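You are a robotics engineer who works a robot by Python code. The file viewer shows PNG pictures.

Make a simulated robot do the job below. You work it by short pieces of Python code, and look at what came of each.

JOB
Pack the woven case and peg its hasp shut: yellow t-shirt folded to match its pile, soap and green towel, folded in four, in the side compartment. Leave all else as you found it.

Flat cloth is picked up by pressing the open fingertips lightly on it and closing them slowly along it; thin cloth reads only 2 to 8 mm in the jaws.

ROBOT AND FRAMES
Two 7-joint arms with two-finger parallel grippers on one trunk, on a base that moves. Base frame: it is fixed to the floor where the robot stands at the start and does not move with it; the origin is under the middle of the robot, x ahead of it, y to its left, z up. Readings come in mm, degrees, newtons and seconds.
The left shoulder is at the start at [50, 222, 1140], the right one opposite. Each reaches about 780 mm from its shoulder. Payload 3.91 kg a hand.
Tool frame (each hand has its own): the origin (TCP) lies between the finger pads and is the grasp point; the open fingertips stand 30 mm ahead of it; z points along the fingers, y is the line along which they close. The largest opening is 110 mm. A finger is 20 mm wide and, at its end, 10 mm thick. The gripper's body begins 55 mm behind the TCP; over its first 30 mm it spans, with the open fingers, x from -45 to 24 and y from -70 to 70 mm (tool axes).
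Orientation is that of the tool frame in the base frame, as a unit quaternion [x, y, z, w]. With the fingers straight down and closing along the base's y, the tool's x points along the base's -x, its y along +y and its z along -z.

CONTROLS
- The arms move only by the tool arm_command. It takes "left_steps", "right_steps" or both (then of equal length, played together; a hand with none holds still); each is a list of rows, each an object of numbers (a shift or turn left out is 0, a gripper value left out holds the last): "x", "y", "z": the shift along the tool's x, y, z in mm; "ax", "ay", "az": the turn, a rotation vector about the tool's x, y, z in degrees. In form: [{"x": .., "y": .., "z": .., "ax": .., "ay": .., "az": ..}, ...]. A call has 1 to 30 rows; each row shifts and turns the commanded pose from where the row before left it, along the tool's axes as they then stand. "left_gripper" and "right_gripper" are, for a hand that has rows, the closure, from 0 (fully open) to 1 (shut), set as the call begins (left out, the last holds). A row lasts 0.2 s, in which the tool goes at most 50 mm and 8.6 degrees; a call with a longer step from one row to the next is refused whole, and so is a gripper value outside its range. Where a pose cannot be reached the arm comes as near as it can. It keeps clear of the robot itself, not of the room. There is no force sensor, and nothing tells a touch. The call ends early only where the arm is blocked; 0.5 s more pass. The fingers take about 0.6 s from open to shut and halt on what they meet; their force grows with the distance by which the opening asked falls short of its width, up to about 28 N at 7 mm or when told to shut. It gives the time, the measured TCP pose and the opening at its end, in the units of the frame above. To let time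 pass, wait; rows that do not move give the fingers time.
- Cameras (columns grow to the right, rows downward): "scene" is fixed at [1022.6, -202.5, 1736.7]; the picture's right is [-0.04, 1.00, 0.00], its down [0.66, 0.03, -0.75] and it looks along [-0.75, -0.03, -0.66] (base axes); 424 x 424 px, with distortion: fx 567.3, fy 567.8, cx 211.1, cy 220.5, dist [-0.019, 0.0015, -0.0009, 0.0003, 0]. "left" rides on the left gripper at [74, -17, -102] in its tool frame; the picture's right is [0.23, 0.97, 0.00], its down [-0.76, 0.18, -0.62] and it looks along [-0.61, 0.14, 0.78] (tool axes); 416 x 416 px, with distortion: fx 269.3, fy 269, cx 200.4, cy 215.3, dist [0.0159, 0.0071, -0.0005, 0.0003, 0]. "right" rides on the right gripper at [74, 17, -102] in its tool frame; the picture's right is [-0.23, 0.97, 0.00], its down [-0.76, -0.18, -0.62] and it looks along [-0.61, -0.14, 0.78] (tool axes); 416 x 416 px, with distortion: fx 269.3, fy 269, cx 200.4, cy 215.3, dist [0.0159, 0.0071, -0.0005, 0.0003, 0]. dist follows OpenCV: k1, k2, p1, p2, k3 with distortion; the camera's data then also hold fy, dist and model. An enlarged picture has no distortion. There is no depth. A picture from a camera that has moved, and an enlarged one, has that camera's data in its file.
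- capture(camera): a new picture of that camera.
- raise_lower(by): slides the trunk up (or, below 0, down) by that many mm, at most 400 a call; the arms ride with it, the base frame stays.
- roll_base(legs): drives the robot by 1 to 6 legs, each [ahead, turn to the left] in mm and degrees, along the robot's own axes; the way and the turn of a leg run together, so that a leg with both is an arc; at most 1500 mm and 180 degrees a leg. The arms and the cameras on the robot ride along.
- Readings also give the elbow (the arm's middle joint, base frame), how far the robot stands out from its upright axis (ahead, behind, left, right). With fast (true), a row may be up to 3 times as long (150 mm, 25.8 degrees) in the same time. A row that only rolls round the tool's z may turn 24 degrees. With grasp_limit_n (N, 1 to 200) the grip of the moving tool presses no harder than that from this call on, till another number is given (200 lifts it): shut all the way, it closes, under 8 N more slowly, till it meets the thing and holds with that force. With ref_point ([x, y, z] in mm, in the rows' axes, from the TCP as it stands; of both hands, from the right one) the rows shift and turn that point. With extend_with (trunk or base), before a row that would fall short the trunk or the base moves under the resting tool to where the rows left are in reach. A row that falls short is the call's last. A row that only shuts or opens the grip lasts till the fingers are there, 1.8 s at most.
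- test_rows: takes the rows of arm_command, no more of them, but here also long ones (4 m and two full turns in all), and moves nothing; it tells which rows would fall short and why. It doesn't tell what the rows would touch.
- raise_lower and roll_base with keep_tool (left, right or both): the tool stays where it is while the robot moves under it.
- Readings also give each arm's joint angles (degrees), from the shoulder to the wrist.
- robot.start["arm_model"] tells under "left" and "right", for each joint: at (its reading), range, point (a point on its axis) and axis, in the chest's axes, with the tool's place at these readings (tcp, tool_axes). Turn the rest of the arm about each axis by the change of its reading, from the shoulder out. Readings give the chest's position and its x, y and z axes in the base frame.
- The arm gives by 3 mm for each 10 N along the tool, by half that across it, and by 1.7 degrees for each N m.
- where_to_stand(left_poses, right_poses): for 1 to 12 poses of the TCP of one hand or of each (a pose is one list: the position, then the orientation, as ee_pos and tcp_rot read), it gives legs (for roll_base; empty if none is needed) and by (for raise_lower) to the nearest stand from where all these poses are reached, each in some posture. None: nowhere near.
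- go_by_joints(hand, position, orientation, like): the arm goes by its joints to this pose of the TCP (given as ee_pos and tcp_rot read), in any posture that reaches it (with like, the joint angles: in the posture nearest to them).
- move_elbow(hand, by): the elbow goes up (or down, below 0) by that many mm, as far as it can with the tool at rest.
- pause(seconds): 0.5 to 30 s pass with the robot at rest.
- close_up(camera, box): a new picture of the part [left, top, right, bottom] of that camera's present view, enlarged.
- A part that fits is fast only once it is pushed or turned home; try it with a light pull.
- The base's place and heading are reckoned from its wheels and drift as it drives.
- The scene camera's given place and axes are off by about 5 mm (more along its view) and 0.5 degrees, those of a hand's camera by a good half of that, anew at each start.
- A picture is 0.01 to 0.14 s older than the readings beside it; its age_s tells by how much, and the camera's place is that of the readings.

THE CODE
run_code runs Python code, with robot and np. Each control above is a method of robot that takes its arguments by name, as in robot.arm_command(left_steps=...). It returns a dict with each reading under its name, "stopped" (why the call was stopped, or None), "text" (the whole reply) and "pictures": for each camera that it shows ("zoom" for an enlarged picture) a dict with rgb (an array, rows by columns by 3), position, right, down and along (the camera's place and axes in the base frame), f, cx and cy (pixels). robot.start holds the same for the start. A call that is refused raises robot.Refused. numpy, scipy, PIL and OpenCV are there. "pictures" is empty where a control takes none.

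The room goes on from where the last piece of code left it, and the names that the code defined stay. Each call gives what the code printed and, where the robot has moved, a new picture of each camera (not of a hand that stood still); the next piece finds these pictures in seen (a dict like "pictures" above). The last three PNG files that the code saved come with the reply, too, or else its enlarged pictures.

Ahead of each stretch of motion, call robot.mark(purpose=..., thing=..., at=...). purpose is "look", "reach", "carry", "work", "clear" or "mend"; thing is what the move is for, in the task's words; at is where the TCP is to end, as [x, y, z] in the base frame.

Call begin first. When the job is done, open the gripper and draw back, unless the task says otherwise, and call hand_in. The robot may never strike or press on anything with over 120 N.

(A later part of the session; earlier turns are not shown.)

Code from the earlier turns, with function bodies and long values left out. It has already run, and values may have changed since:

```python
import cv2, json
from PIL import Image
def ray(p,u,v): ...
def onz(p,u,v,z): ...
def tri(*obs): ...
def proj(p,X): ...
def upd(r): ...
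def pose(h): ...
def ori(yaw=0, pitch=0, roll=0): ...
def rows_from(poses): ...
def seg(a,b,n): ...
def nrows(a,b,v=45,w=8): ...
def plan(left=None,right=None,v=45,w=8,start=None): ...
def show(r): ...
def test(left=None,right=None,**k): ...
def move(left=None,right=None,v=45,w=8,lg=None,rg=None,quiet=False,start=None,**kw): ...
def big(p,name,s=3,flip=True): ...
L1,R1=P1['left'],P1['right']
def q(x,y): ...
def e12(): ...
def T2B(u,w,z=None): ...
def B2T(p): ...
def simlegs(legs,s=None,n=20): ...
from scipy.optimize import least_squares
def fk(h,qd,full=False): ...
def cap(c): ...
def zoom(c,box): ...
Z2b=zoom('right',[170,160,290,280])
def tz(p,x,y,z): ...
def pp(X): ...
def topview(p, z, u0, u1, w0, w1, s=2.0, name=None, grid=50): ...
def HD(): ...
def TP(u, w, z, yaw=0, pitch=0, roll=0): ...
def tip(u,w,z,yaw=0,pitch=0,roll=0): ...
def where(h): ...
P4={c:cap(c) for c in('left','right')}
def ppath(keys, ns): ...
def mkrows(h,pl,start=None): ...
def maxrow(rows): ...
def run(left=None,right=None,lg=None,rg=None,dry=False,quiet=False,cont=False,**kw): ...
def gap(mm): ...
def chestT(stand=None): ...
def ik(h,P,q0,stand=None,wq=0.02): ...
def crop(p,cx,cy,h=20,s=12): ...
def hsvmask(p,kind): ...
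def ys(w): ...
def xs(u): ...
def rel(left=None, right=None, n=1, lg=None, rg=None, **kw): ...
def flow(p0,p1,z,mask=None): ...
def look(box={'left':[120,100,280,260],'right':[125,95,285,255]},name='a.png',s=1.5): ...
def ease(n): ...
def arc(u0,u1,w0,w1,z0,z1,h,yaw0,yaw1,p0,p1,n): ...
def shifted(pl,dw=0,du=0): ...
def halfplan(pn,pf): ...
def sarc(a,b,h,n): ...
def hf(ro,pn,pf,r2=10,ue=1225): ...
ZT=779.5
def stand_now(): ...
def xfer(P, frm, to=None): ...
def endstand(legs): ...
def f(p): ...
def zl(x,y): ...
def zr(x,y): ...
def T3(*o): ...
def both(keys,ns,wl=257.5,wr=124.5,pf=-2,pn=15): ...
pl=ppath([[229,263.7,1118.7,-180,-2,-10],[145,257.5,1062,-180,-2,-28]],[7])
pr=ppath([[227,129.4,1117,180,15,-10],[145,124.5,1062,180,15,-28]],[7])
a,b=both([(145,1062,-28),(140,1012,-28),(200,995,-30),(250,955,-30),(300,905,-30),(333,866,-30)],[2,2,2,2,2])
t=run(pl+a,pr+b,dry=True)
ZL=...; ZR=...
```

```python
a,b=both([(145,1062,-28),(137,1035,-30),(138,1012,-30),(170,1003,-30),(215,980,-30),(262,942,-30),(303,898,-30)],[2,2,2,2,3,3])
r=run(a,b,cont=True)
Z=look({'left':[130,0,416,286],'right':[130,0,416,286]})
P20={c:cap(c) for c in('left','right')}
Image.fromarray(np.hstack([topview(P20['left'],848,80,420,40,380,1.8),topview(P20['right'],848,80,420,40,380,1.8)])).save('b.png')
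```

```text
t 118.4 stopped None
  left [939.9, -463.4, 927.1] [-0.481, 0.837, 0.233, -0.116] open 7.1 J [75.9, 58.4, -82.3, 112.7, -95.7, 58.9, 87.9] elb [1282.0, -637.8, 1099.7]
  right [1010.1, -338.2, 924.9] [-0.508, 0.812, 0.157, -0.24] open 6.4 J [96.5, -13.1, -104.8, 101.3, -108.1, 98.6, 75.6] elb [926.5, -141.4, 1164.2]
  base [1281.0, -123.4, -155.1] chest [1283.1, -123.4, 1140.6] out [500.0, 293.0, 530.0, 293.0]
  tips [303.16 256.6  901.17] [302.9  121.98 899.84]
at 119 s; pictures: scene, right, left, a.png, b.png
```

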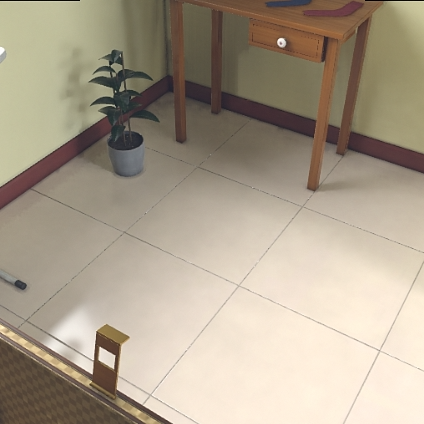

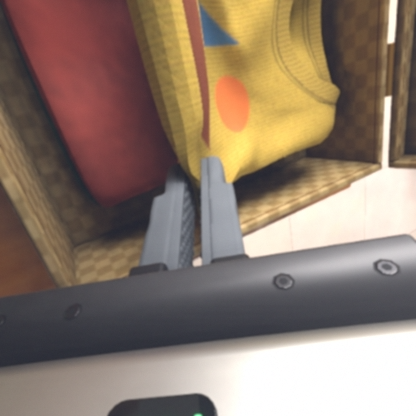

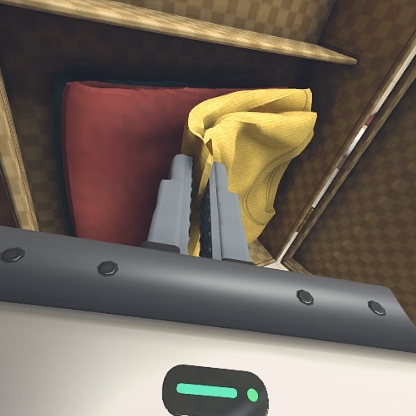

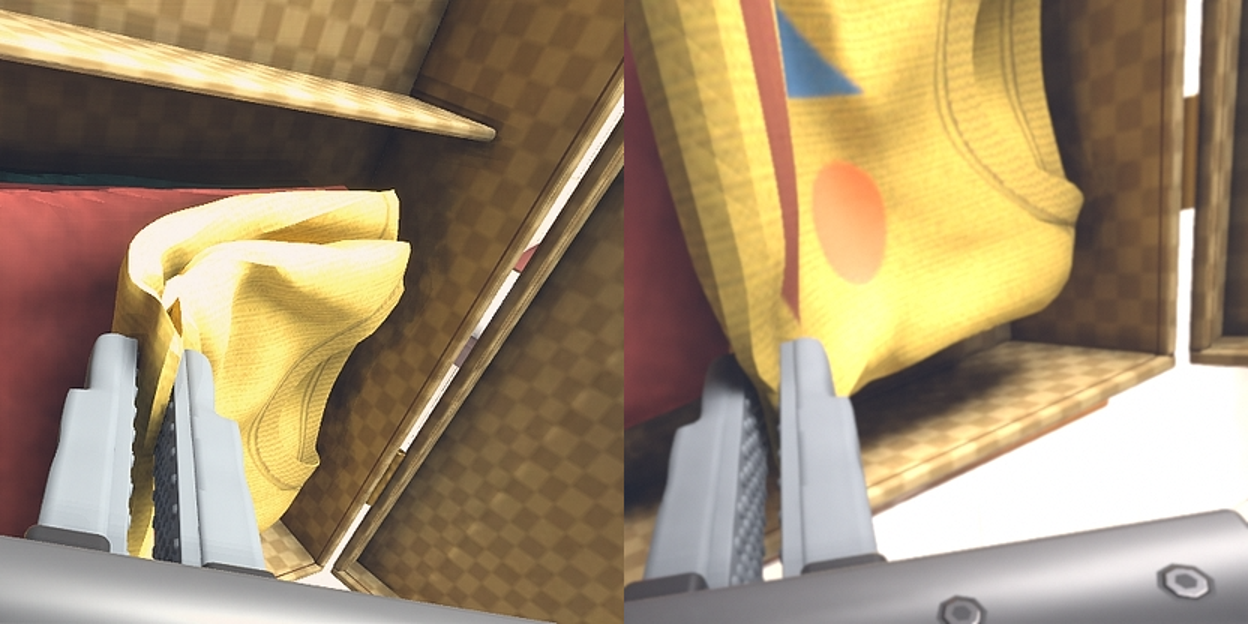

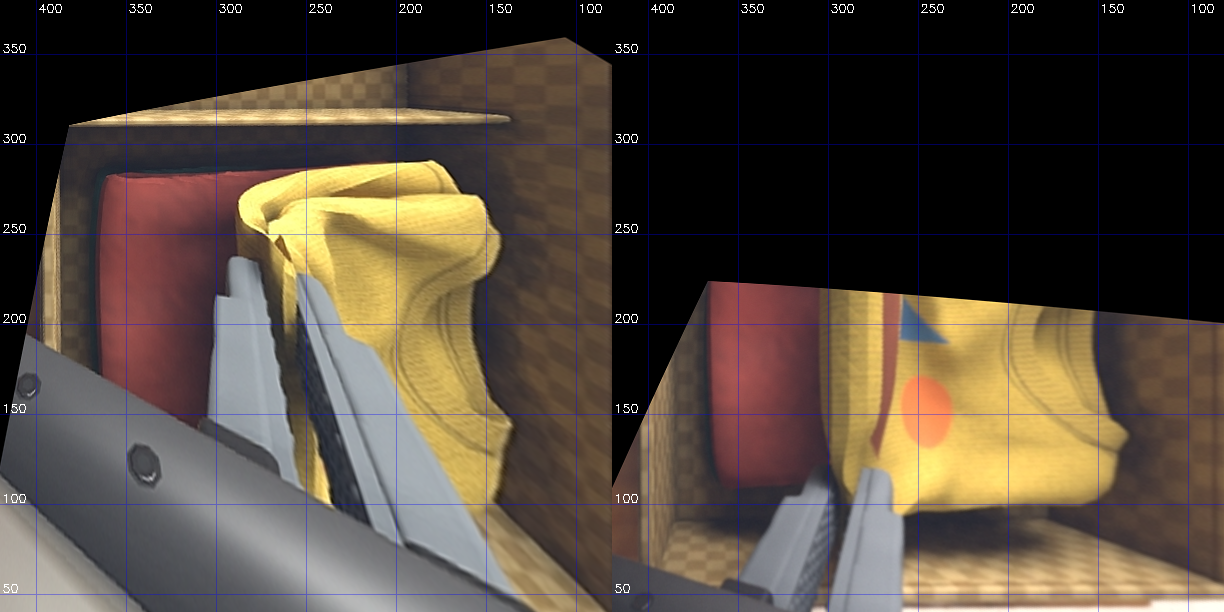

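```python
a,b=both([(303,898,-30),(325,876,-29),(342,860,-26)],[2,2])
t=run(a,b,dry=True)
if 'every row' in t['text']:
    r=run(a,b,cont=True)
    Z=look({'left':[100,0,416,316],'right':[100,0,416,316]})
    P21={c:cap(c) for c in('left','right')}
    Image.fromarray(np.hstack([topview(P21['left'],850,80,420,40,380,1.8),topview(P21['right'],850,80,420,40,380,1.8)])).save('b.png')
```

```text
{'left': (4, (np.float64(17.6), np.float64(1.5))), 'right': (4, (np.float64(16.9), np.float64(1.5)))}
every row is in reach
t 119.8 stopped None
  left [973.9, -480.5, 886.7] [-0.485, 0.845, 0.201, -0.1] open 7.1 J [74.3, 62.8, -87.2, 114.4, -97.8, 57.0, 85.6] elb [1304.9, -641.5, 1099.3]
  right [1042.9, -359.3, 887.4] [-0.51, 0.821, 0.129, -0.222] open 6.4 J [91.3, -18.6, -107.1, 95.9, -110.1, 95.1, 77.8] elb [940.4, -164.2, 1139.7]
  base [1281.0, -123.4, -155.1] chest [1283.1, -123.6, 1138.7] out [482.0, 293.0, 540.0, 293.0]
  tips [343.12 254.81 859.73] [343.62 124.01 861.36]
at 120 s; pictures: scene, right, left, a.png, b.png
```

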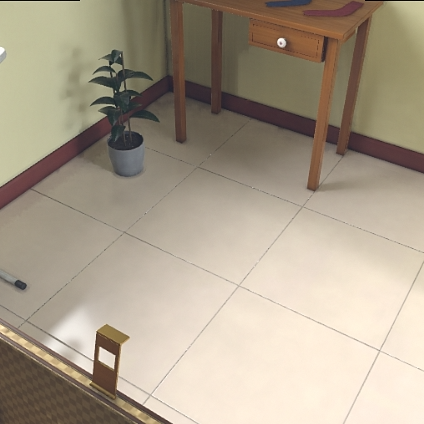

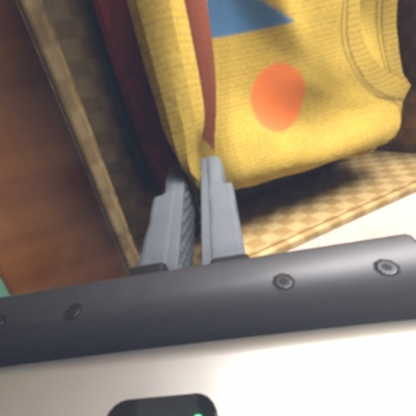

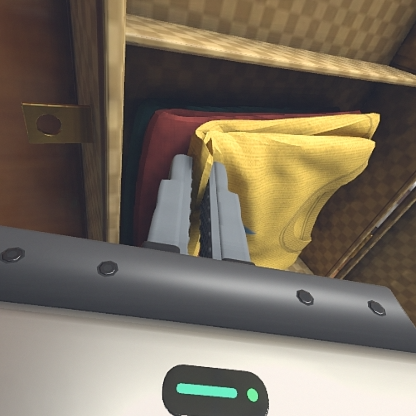

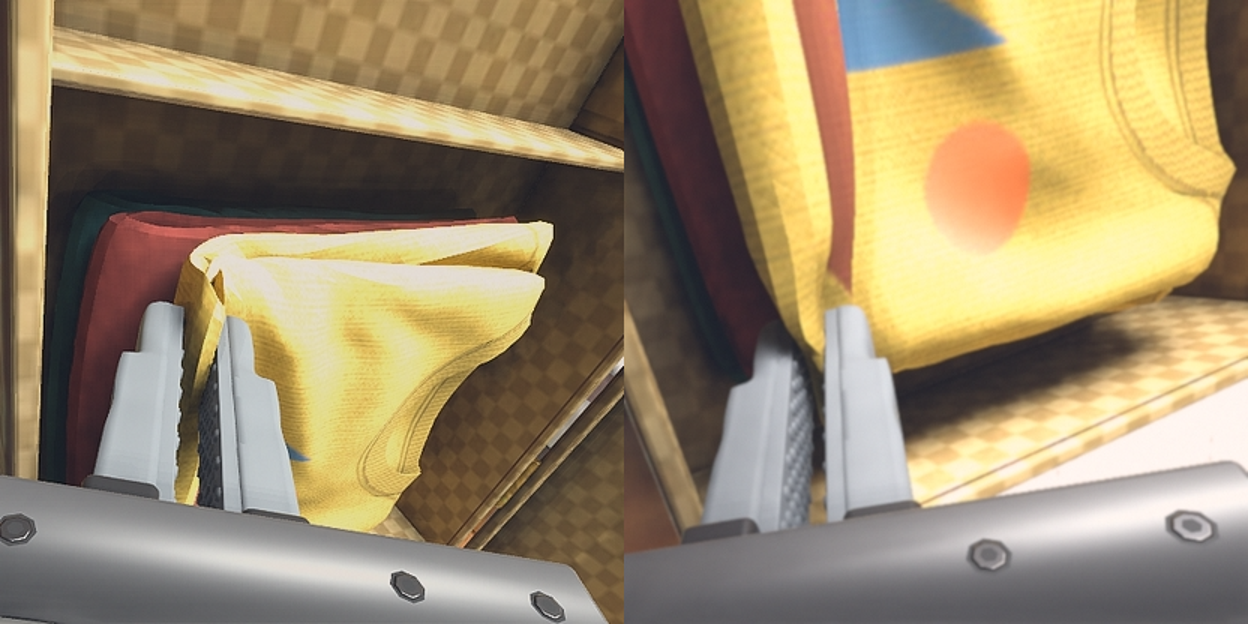

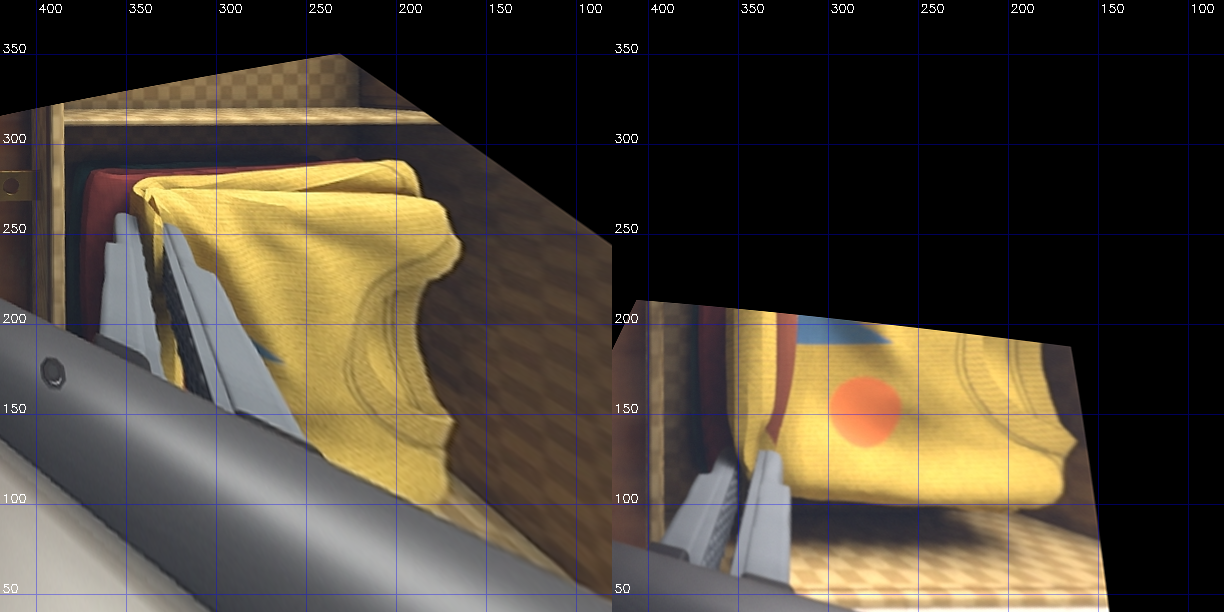

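```python
ZL,ZR=Z['left'],Z['right']
print('collar near',T3(zl(420,470),zr(1235,180)))
robot.mark(purpose='clear',thing='folded yellow t-shirt',at=tip(320,257,985,-180,-2,0)[0].tolist())
a,b=both([(342,860,-26),(343,863,-24),(346,868,-20)],[1,2])
r=run(a,b,cont=True,lg=gap(32),rg=gap(32),quiet=True)
pl=ppath([a[-1],[356,257.5,905,-180,-2,-14],[320,275,1000,-180,-2,0]],[3,4]);pr=ppath([b[-1],[356,124.5,905,180,15,-14],[300,120,1000,180,15,0]],[3,4])
t=run(pl,pr,dry=True)
if 'every row' in t['text']:
    r=run(pl,pr,cont=True)
    Z=look({'left':[80,0,380,300],'right':[80,0,380,300]})
    P22={c:cap(c) for c in('left','right')}
    Image.fromarray(np.hstack([topview(P22['left'],850,80,420,40,380,1.8),topview(P22['right'],850,80,420,40,380,1.8)])).save('b.png')
```

```text
collar near (array([141.4, 128.1, 836.3]), array([0.3, 0.3]))
{'left': (7, (np.float64(26.8), np.float64(3.5))), 'right': (7, (np.float64(28.8), np.float64(3.5)))}
every row is in reach
t 123.6 stopped None
  left [933.5, -481.6, 1033.7] [-0.504, 0.863, 0.01, 0.014] open 32.3 J [96.1, 39.7, -82.9, 93.1, -82.7, 100.5, 90.1] elb [1187.2, -608.0, 1166.0]
  right [997.4, -330.2, 1028.3] [-0.499, 0.856, -0.066, -0.116] open 31.4 J [96.8, 8.7, -81.8, 109.8, -94.6, 90.2, 65.9] elb [869.3, -47.4, 1175.7]
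  base [1281.0, -123.4, -155.1] chest [1283.3, -123.7, 1138.7] out [543.0, 293.0, 463.0, 305.0]
  tips [ 321.53  275.63 1003.72] [302.33 121.39 999.37]
at 124 s; pictures: scene, right, left, a.png, b.png
```

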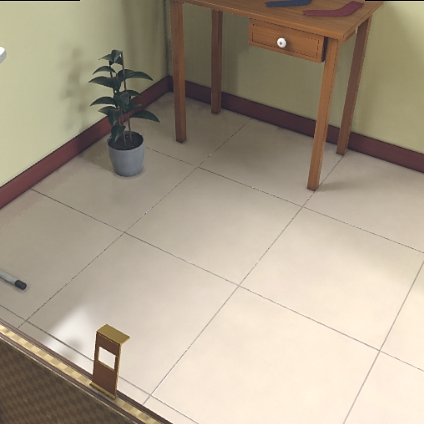

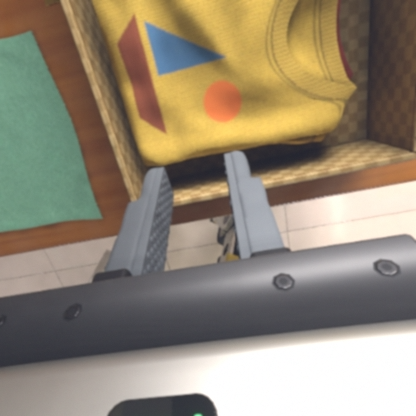

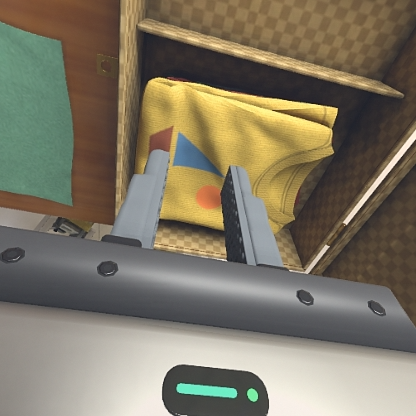

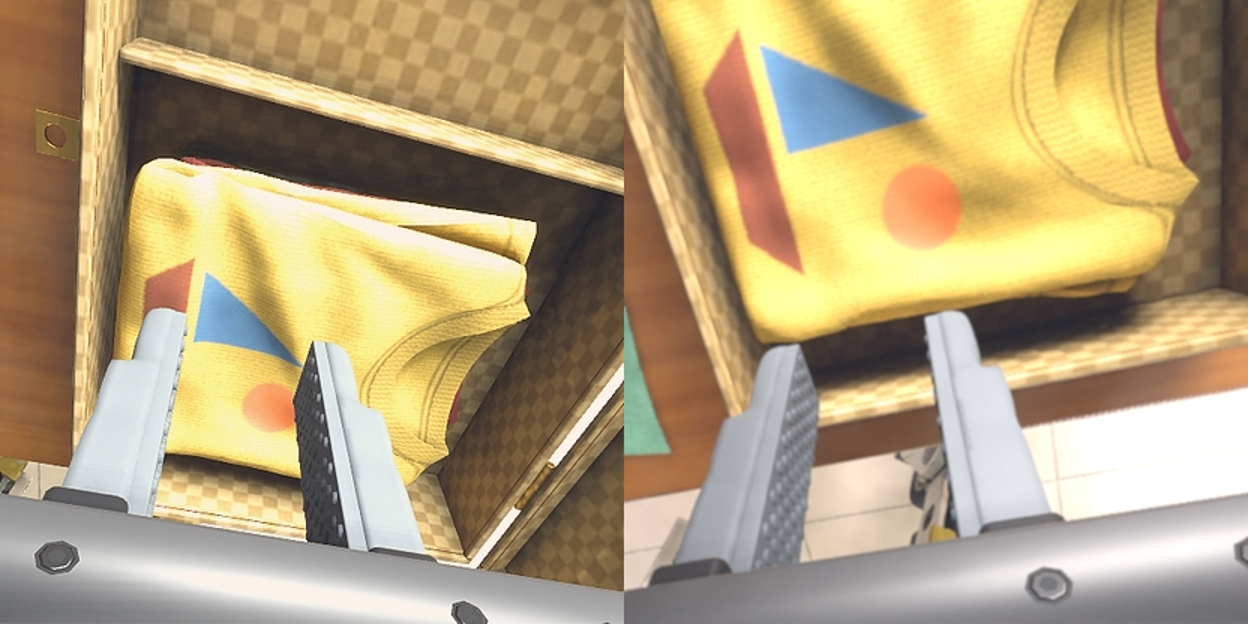

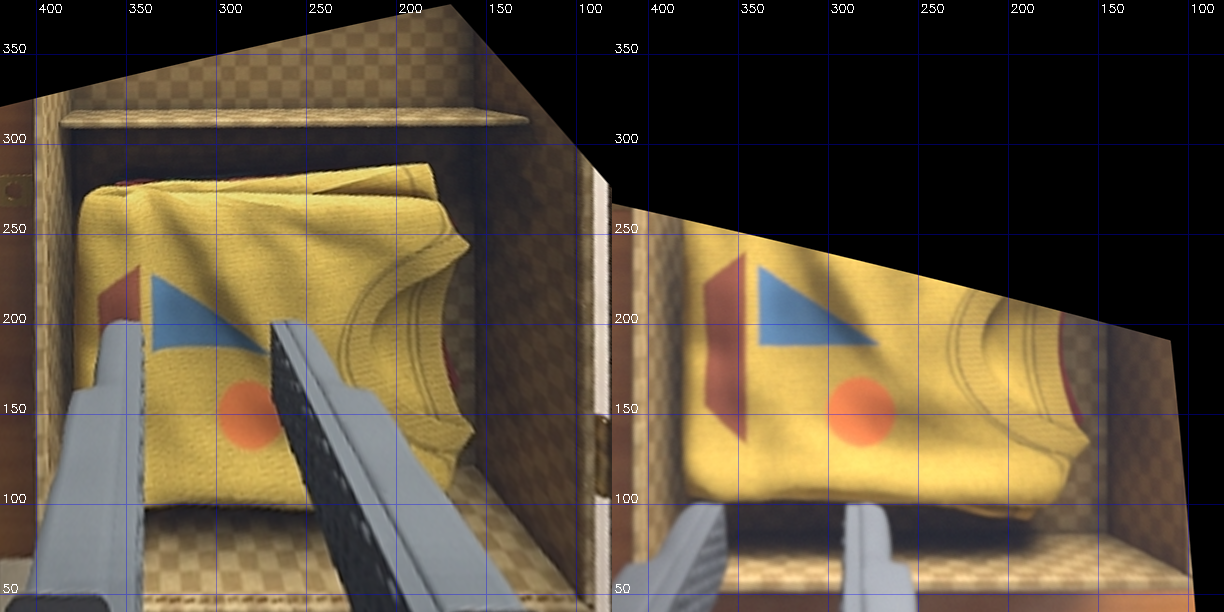

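```python
for z in(805,810,815):
    print(z,[tz(Z2b,*a,z).round() for a in[(810,597),(1002,601),(942,793),(760,790)]])
print('foot',[tz(Z2b,*a,ZT).round() for a in[(800,528),(985,534)]])
print('staple',[tz(Z2b,360,257,z).round() for z in(820,830,840)])
print('peg',T3((Z2b,*q(272,1016)),(R1,*q(517,358))),T3((Z2b,*q(268,940)),(R1,*q(515,340))))
Image.fromarray(np.hstack([crop(P4['left'],115,182,20,14),crop(P4['left'],80,205,20,14)])).save('a.png')
print(T3((P22['left'],107,64),(P21['left'],49,123)))
```

```text
805 [array([498., 467., 805.]), array([553., 487., 805.]), array([524., 570., 805.]), array([468., 550., 805.])]
810 [array([498., 462., 810.]), array([553., 481., 810.]), array([524., 564., 810.]), array([468., 544., 810.])]
815 [array([498., 457., 815.]), array([553., 476., 815.]), array([524., 558., 815.]), array([468., 538., 815.])]
foot [array([499., 463., 780.]), array([554., 483., 780.])]
staple [array([406., 290., 820.]), array([407., 282., 830.]), array([409., 275., 840.])]
peg (array([292.1, 588.1, 830.6]), array([3.5, 3.5])) (array([293. , 587. , 801.7]), array([6., 6.]))
(array([413.8, 273.6, 841.2]), array([0.1, 0.1]))
at 124 s; pictures: a.png
```

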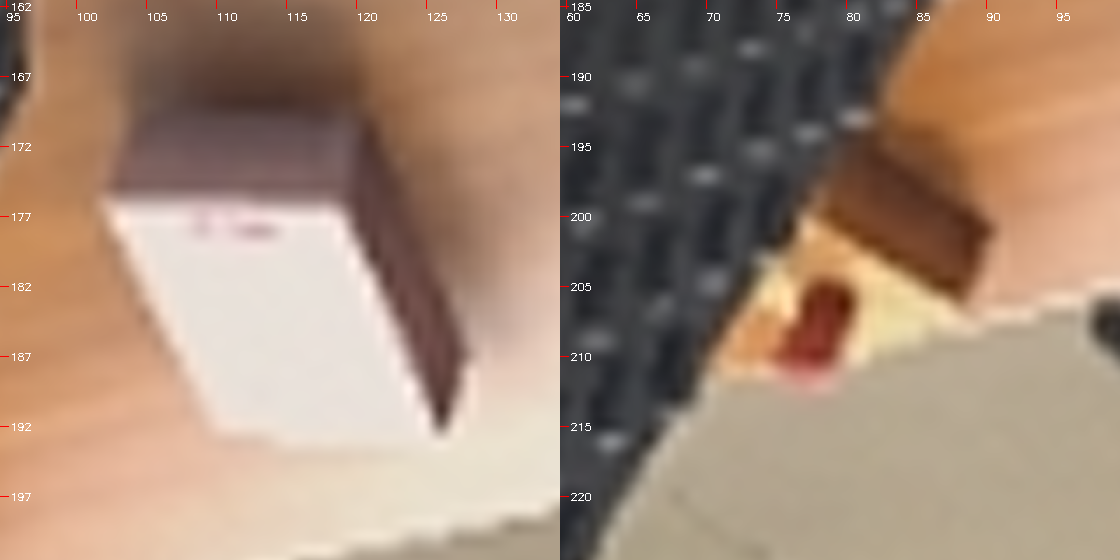

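```python
def lean(u,w,z,yaw,tilt,dirdeg):
    return [u,w,z,yaw,tilt*np.cos(np.radians(dirdeg)),tilt*np.sin(np.radians(dirdeg))]
pre=lean(516,508,885,-200,10,-20)
pl=ppath([[320,275,1000,-180,-2,0],[440,410,975,-190,6,-2],pre],[5,5])
t=run(pl+[lean(513,515,792,-200,10,-20),lean(500,500,930,-200,10,-20),lean(316,400,930,-180,10,0),lean(316,400,802,-180,10,0)],dry=True)
if 'every row' in t['text']:
    robot.mark(purpose='reach',thing='soap',at=tip(*lean(513,515,792,-200,10,-20))[0].tolist())
    r=run(pl,cont=True,lg=gap(85))
    P23=cap('left')
    Image.fromarray(np.hstack([topview(P23,809.5,420,620,420,620,3,None,10)])).save('b.png')
```

```text
{'left': (14, (np.float64(211.1), np.float64(19.7)))}
every row is in reach
t 126.1 stopped None
  left [995.2, -774.4, 915.7] [-0.348, 0.934, -0.031, -0.081] open 84.8 J [83.5, 59.6, -86.8, 65.6, -95.8, 77.2, 22.3] elb [1283.7, -643.1, 1118.9]
  right [997.4, -330.2, 1028.5] [-0.499, 0.856, -0.066, -0.116] open 31.4 J [96.8, 8.7, -81.8, 109.8, -94.7, 90.2, 65.9] elb [869.3, -47.4, 1175.7]
  base [1281.0, -123.4, -155.1] chest [1283.3, -123.7, 1139.0] out [609.0, 293.0, 528.0, 305.0]
  tips [518.21 505.67 886.15] [302.33 121.39 999.57]
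at 126 s; pictures: scene, left, b.png
```

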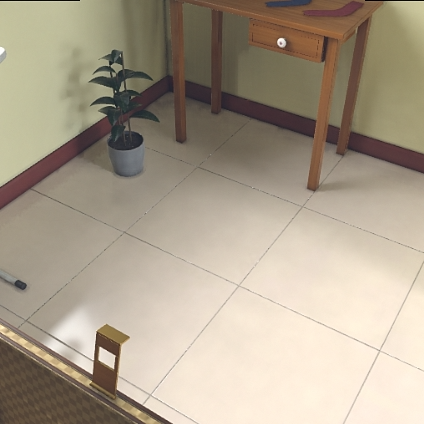

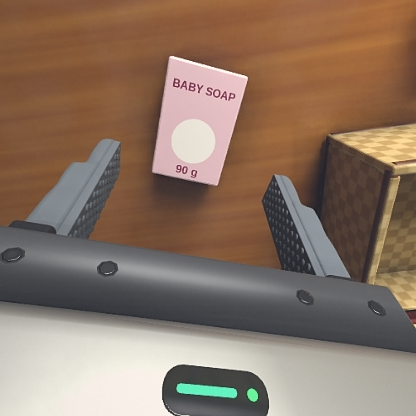

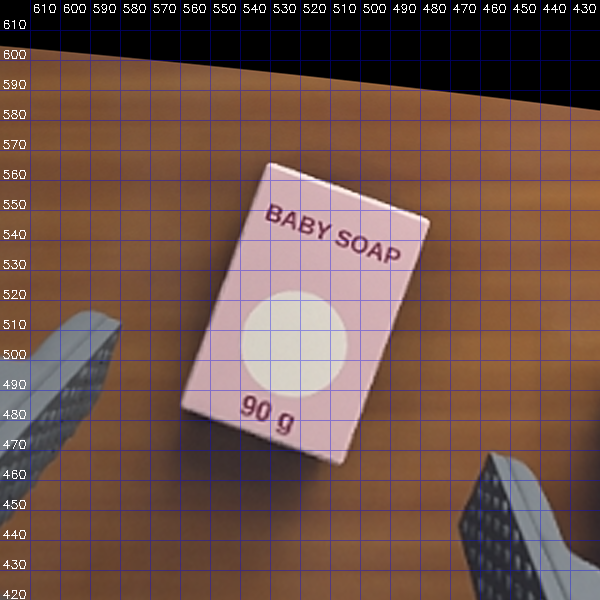

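```python
g=lean(516,519,790,-200,10,-20)
r=run(ppath([pre,lean(517,514,825,-200,10,-20),g],[2,2]),cont=True,quiet=True)
r=run([g],cont=True,lg=1,grasp_limit_n=15)
if 50<r['left_opening']<62:
    robot.mark(purpose='carry',thing='soap',at=tip(*lean(316,400,802,-180,10,0))[0].tolist())
    pl=ppath([g,lean(514,514,850,-200,10,-20),lean(470,480,915,-195,10,-15),lean(370,420,930,-184,10,-4),lean(314,399,905,-180,10,0)],[2,3,4,3])
    r=run(pl,cont=True)
    P24=cap('left')
    Z=look({'left':[40,0,380,340]},s=2.5)
    Image.fromarray(np.hstack([topview(P24,789,130,430,280,540,2),topview(P24,876,130,430,280,540,2)])).save('b.png')
```

```text
t 128.6 stopped None
  left [987.4, -786.1, 821.7] [-0.348, 0.934, -0.031, -0.081] open 59.8 J [73.1, 53.0, -87.4, 53.6, -94.9, 65.6, 17.5] elb [1256.4, -631.3, 1082.8]
  right [997.4, -330.2, 1028.4] [-0.499, 0.856, -0.066, -0.116] open 31.4 J [96.7, 8.7, -81.8, 109.8, -94.7, 90.2, 65.9] elb [869.3, -47.4, 1175.7]
  base [1281.0, -123.4, -155.1] chest [1283.3, -123.7, 1139.0] out [619.0, 293.0, 532.0, 305.0]
  tips [517.21 519.69 792.15] [302.33 121.39 999.47]
t 131.5 stopped None
  left [871.0, -581.4, 937.1] [-0.5, 0.861, -0.045, -0.078] open 59.8 J [87.0, 36.5, -88.8, 74.9, -102.0, 86.1, 74.1] elb [1170.1, -598.8, 1132.2]
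  right [997.5, -330.3, 1028.4] [-0.499, 0.856, -0.066, -0.116] open 31.4 J [96.4, 8.7, -82.2, 109.9, -95.1, 89.9, 66.0] elb [863.3, -46.4, 1179.0]
  base [1281.0, -123.4, -155.1] chest [1283.7, -124.2, 1143.3] out [622.0, 293.0, 446.0, 305.0]
  tips [316.55 399.68 907.59] [302.47 121.43 999.47]
at 131 s; pictures: scene, left, a.png, b.png
```

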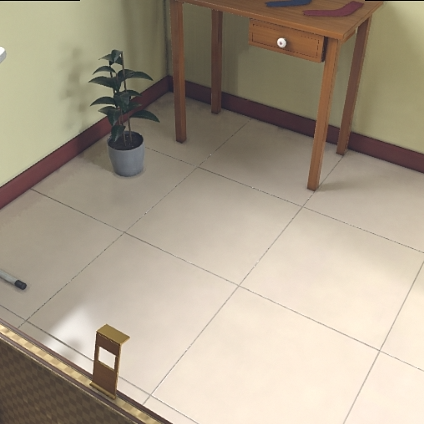

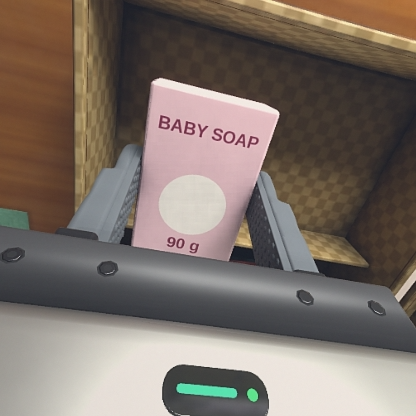

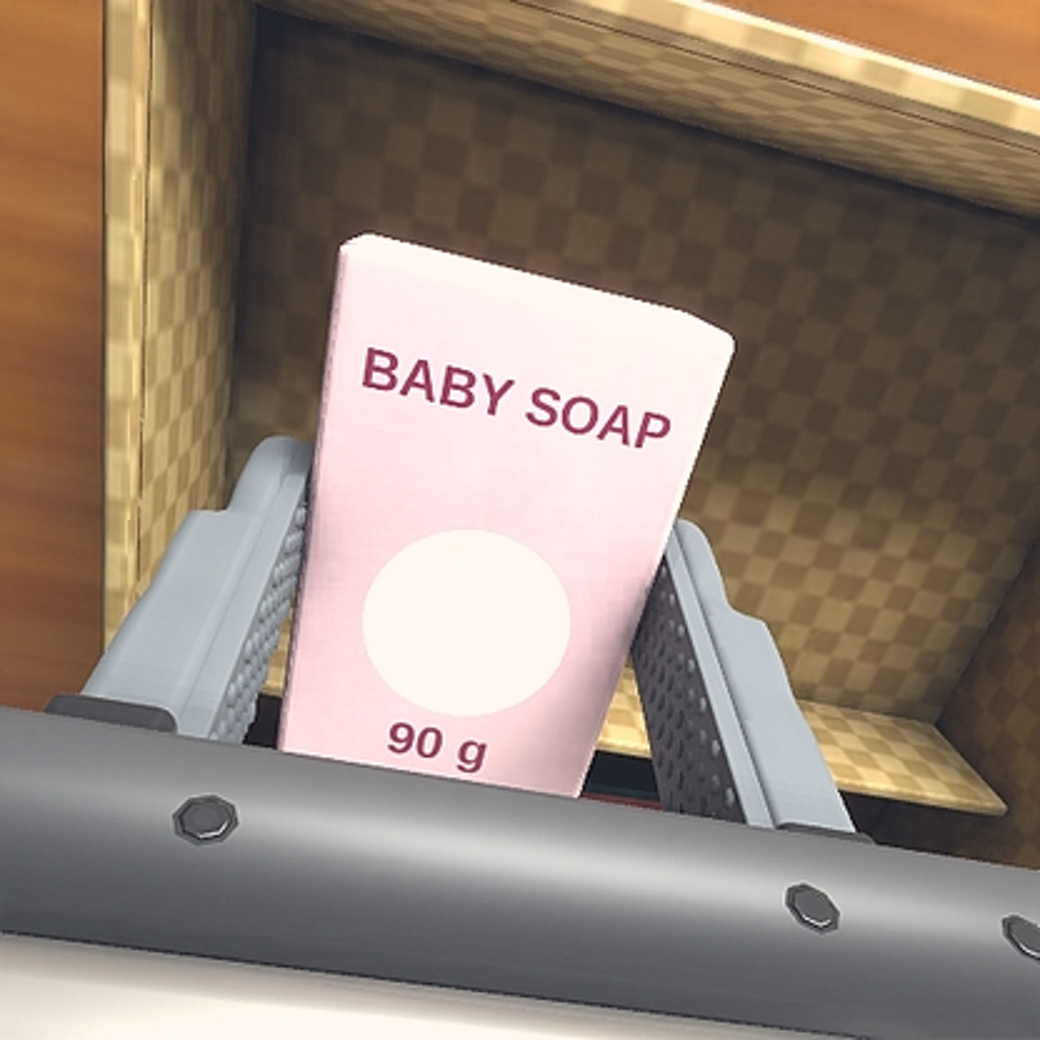

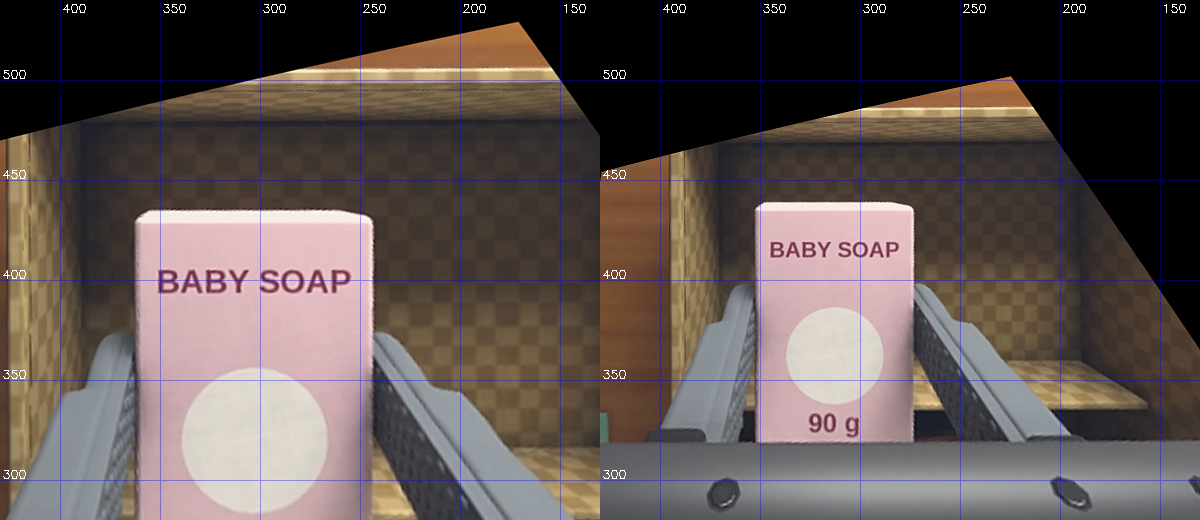

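```python
pl=ppath([lean(314,399,905,-180,10,0),lean(313,401,815,-180,10,0),lean(313,401,801,-180,10,0)],[3,2])
r=run(pl,cont=True); a0=cap('left')
rel([0,0,-4],None); a1=cap('left')
def flow2(p0,p1,z,m):
    g0=cv2.cvtColor(p0['rgb'],cv2.COLOR_RGB2GRAY); g1=cv2.cvtColor(p1['rgb'],cv2.COLOR_RGB2GRAY)
    f=cv2.goodFeaturesToTrack(g0,200,0.005,6,mask=m,blockSize=7)
    f1,st,_=cv2.calcOpticalFlowPyrLK(g0,g1,f,None,winSize=(15,15),maxLevel=1)
    f=f[st[:,0]>0,0];f1=f1[st[:,0]>0,0]; X=np.array([onz(p0,a,b,z) for a,b in f])
    def res(d):
        pq=dict(p0); pq['position']=np.array(p0['position'])+d; return (proj(pq,X)-f1).ravel()
    s=least_squares(res,[0,0,0.],loss='cauchy',f_scale=.3); return s.x.round(2),len(f)
m=np.zeros((416,416),'u1'); m[70:200,300:410]=255; m[20:60,100:300]=255
print(flow2(a0,a1,790,m))
```

```text
t 132.9 stopped None
  left [869.1, -580.5, 831.6] [-0.5, 0.861, -0.045, -0.078] open 59.8 J [76.7, 33.3, -91.6, 68.6, -107.3, 74.8, 73.9] elb [1165.5, -589.5, 1084.2]
  right [997.4, -330.2, 1028.4] [-0.499, 0.856, -0.066, -0.116] open 31.4 J [96.4, 8.8, -82.2, 109.9, -95.1, 89.9, 66.0] elb [863.3, -46.4, 1179.0]
  base [1281.0, -123.4, -155.1] chest [1283.6, -124.1, 1143.3] out [624.0, 293.0, 432.0, 305.0]
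  tips [314.46 399.84 802.09] [302.33 121.39 999.47]
t 133.3 None tips [315.06 399.   799.08] [302.33 121.39 999.47] open 59.8 31.4
(array([ 0.34,  0.12, -3.68]), 191)
at 133 s; pictures: scene, left
```

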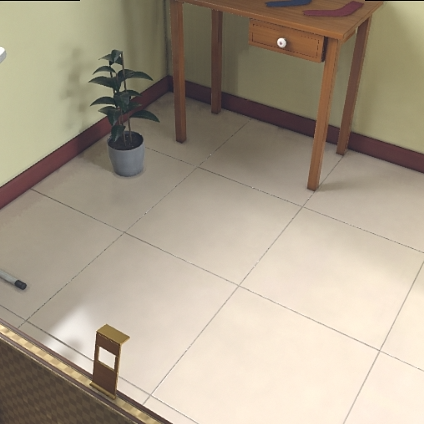

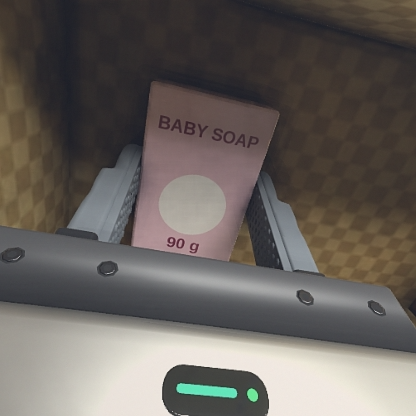

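```python
robot.mark(purpose='clear',thing='soap',at=tip(*lean(313,401,930,-180,10,0))[0].tolist())
rel([0,0,-1.5],None,n=1)
r=run([lean(313,401,796,-180,10,0),lean(313,401,798,-180,10,0)],cont=True,lg=gap(76),quiet=True)
r=run(ppath([lean(313,401,798,-180,10,0),lean(313,395,850,-180,10,0),lean(325,385,930,-180,8,0)],[2,2]),cont=True)
P25=cap('left'); topview(P25,818,130,430,280,540,3,'b.png')
S0=np.array([*stand_now()[:2],0.])
tl=xfer(tip(712,70,960,-90,0,0),S0); trr=xfer(tip(500,70,950,-90,0,0),S0)
Ll=seg(tip(*lean(325,385,930,-180,8,0)),tl,9); Lr=seg(pose('right'),trr,9)
fl=[[712,54,782,-90,0,0]]+sarc([712,54,790,-90,0,0],[712,243,796,-90,-15,0],85,6)+[[712,300,795,-90,8,0]]
fr=[[500,54,782,-90,0,0]]+sarc([500,54,790,-90,0,0],[500,243,796,-90,-15,0],85,6)+[[500,300,795,-90,8,0]]
run(Ll+[xfer(tip(*p),S0) for p in fl],Lr+[xfer(tip(*p),S0) for p in fr],dry=True);
```

```text
t 133.6 None tips [315.13 399.   799.19] [302.33 121.39 999.47] open 59.8 31.4
t 136.2 stopped None
  left [886.5, -572.6, 961.4] [-0.501, 0.863, -0.037, -0.061] open 75.7 J [90.5, 38.7, -88.8, 78.9, -97.8, 89.7, 75.3] elb [1179.9, -604.9, 1141.3]
  right [997.4, -330.2, 1028.4] [-0.499, 0.856, -0.066, -0.116] open 31.4 J [96.8, 8.7, -81.8, 109.8, -94.6, 90.2, 65.9] elb [866.4, -45.1, 1177.5]
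  base [1281.0, -123.4, -155.1] chest [1283.8, -124.7, 1138.7] out [610.0, 293.0, 456.0, 305.0]
  tips [325.78 383.26 931.71] [302.33 121.39 999.47]
{'left': (17, (np.float64(178.7), np.float64(23.0))), 'right': (17, (np.float64(168.8), np.float64(23.0)))}
every row is in reach
at 136 s; pictures: scene, left, b.png
```

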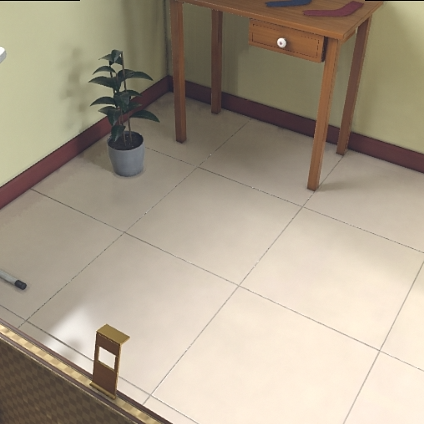

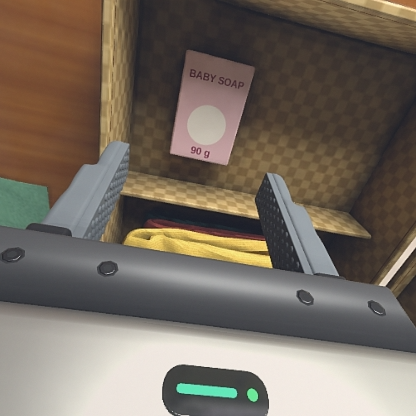

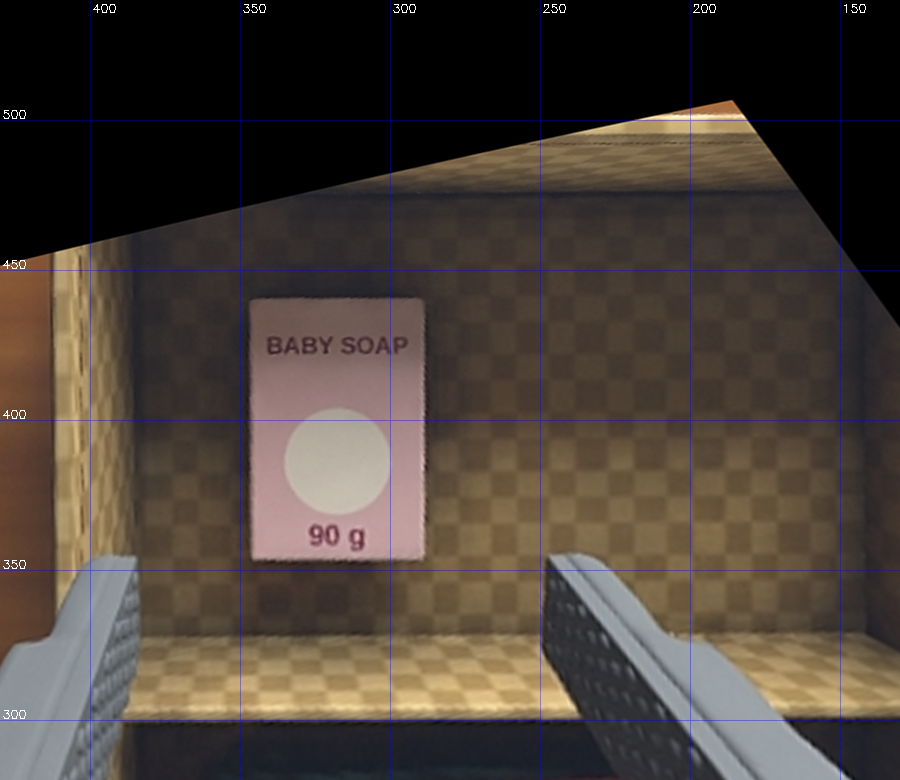

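```python
robot.mark(purpose='reach',thing='green towel (near corners)',at=tip(712,70,960,-90,0,0)[0].tolist())
r=run(Ll,Lr,lg=gap(34),rg=gap(34),quiet=True)
r=upd(robot.roll_base(legs=[[0,35.5]])); show(r); print(stand_now(),where('left'),where('right'))
LAST={}
P26={c:cap(c) for c in('left','right')}
Image.fromarray(np.hstack([topview(P26['left'],781,440,780,-20,320,1.8),topview(P26['right'],781,440,780,-20,320,1.8)])).save('b.png')
```

```text
t 141.8 stopped None
  left [1377.9, -494.0, 990.3] [0.968, -0.251, -0.002, -0.001] open 33.5 J [92.8, 78.6, -82.0, 141.0, -81.2, 96.2, 153.1] elb [1666.1, -485.8, 1147.5]
  right [1189.7, -390.0, 981.9] [0.967, -0.255, 0.0, -0.002] open 34.0 J [92.2, 5.2, -85.2, 112.9, -85.8, 93.8, 18.2] elb [909.3, -315.6, 1151.3]
  base [1279.2, -129.0, -119.3] chest [1283.6, -124.7, 1139.0] out [405.0, 293.0, 571.0, 293.0]
[ 448.05 -200.68    0.3 ] [714.02  67.9  960.3 ] [499.11  70.35 951.9 ]
at 142 s; pictures: scene, right, left, b.png
```

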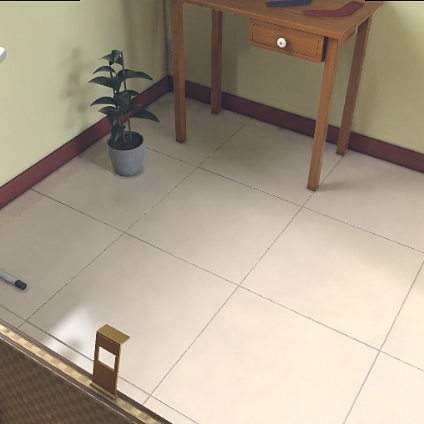

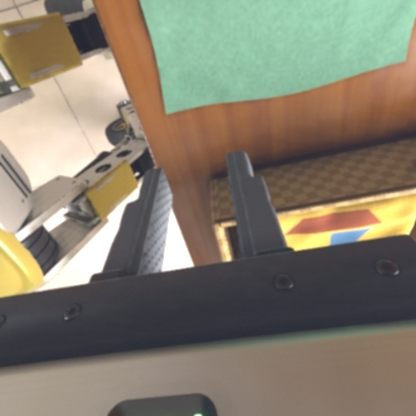

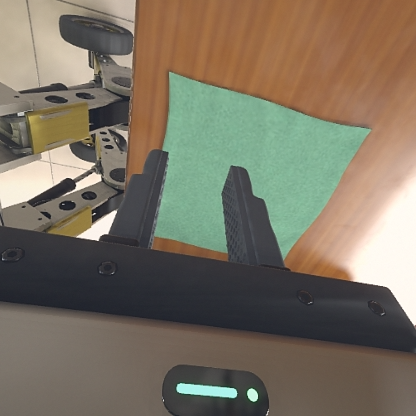

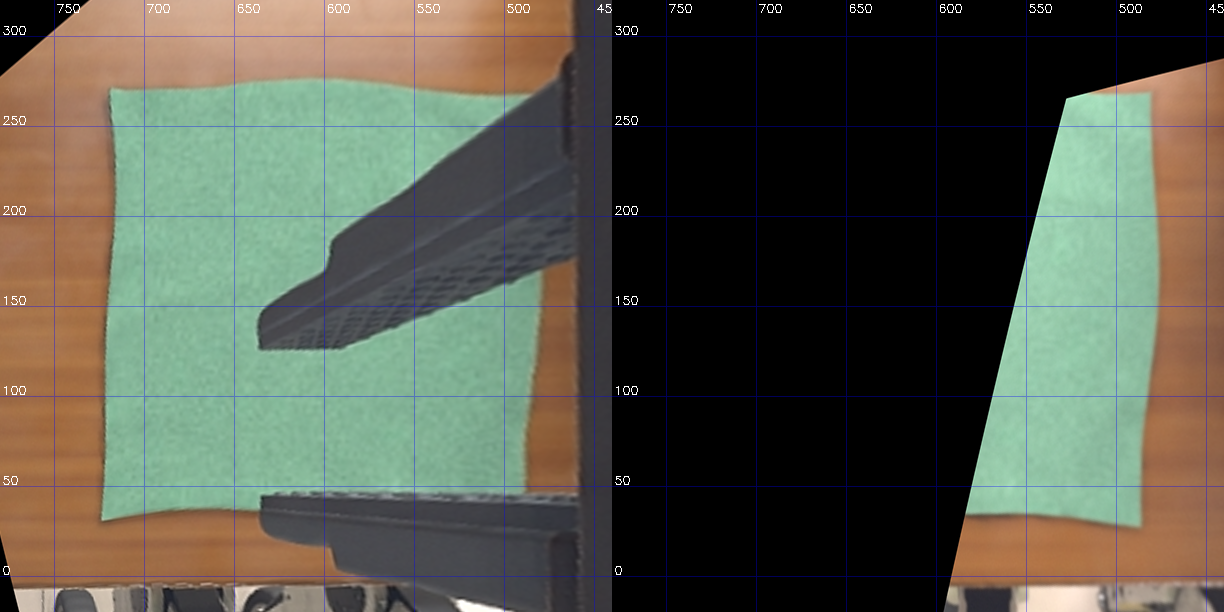

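```python
robot.mark(purpose='reach',thing='green towel (near corners)',at=tip(706,55,779,-90,0,0)[0].tolist())
pl=ppath([[714,68,960,-90,0,0],[706,55,800,-90,0,0],[706,55,778.5,-90,0,0]],[4,3])
pr=ppath([[499,70,952,-90,0,0],[504,51,800,-90,0,0],[504,51,778.5,-90,0,0]],[4,3])
r=run(pl,pr)
P27={c:cap(c) for c in('left','right')}
look();
```

```text
t 143.5 stopped None
  left [1377.5, -478.1, 810.1] [0.967, -0.255, -0.001, 0.001] open 33.5 J [68.1, 73.5, -102.1, 136.0, -119.2, 72.4, 157.5] elb [1650.8, -496.3, 1095.3]
  right [1205.5, -374.5, 812.1] [0.967, -0.255, 0.0, -0.001] open 33.6 J [75.6, 2.6, -106.1, 109.1, -109.2, 79.4, 20.5] elb [927.1, -313.9, 1059.4]
  base [1279.3, -129.0, -119.3] chest [1283.3, -123.0, 1139.4] out [402.0, 293.0, 564.0, 293.0]
  tips [705.91  54.37 780.1 ] [505.21  49.12 782.1 ]
at 144 s; pictures: scene, right, left, a.png
```

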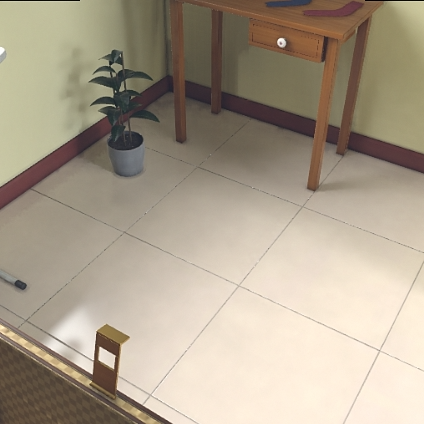

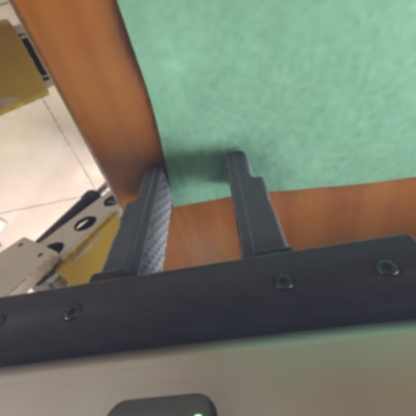

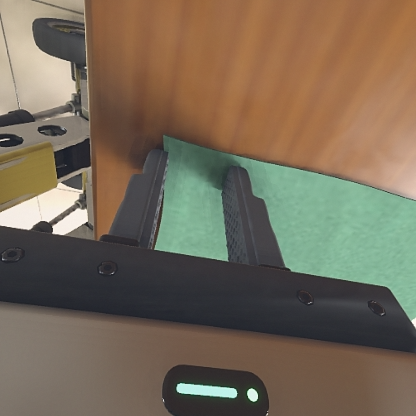

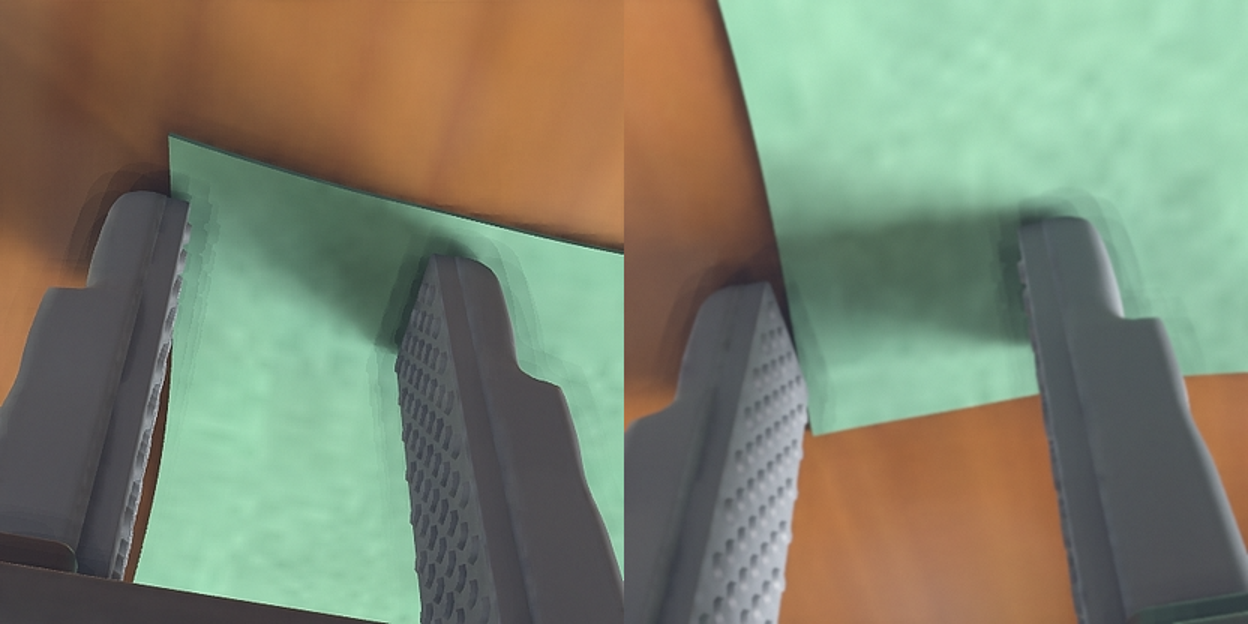

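```python
r=run([[706,56,784,-90,0,0],[706,57.5,783,-90,0,0],[706,57.5,777,-90,0,0]],[[504,53,784,-90,0,0],[504,57,783,-90,0,0],[504,57,777,-90,0,0]],cont=True,quiet=True)
rel([0,0,0],[0,0,0],n=2,lg=1,rg=1,grasp_limit_n=7)
P28={c:cap(c) for c in('left','right')}
look();
```

```text
t 147.5 None tips [706.54  56.5  781.1 ] [506.27  55.47 781.3 ] open 7.2 6.2
at 148 s; pictures: scene, right, left, a.png
```

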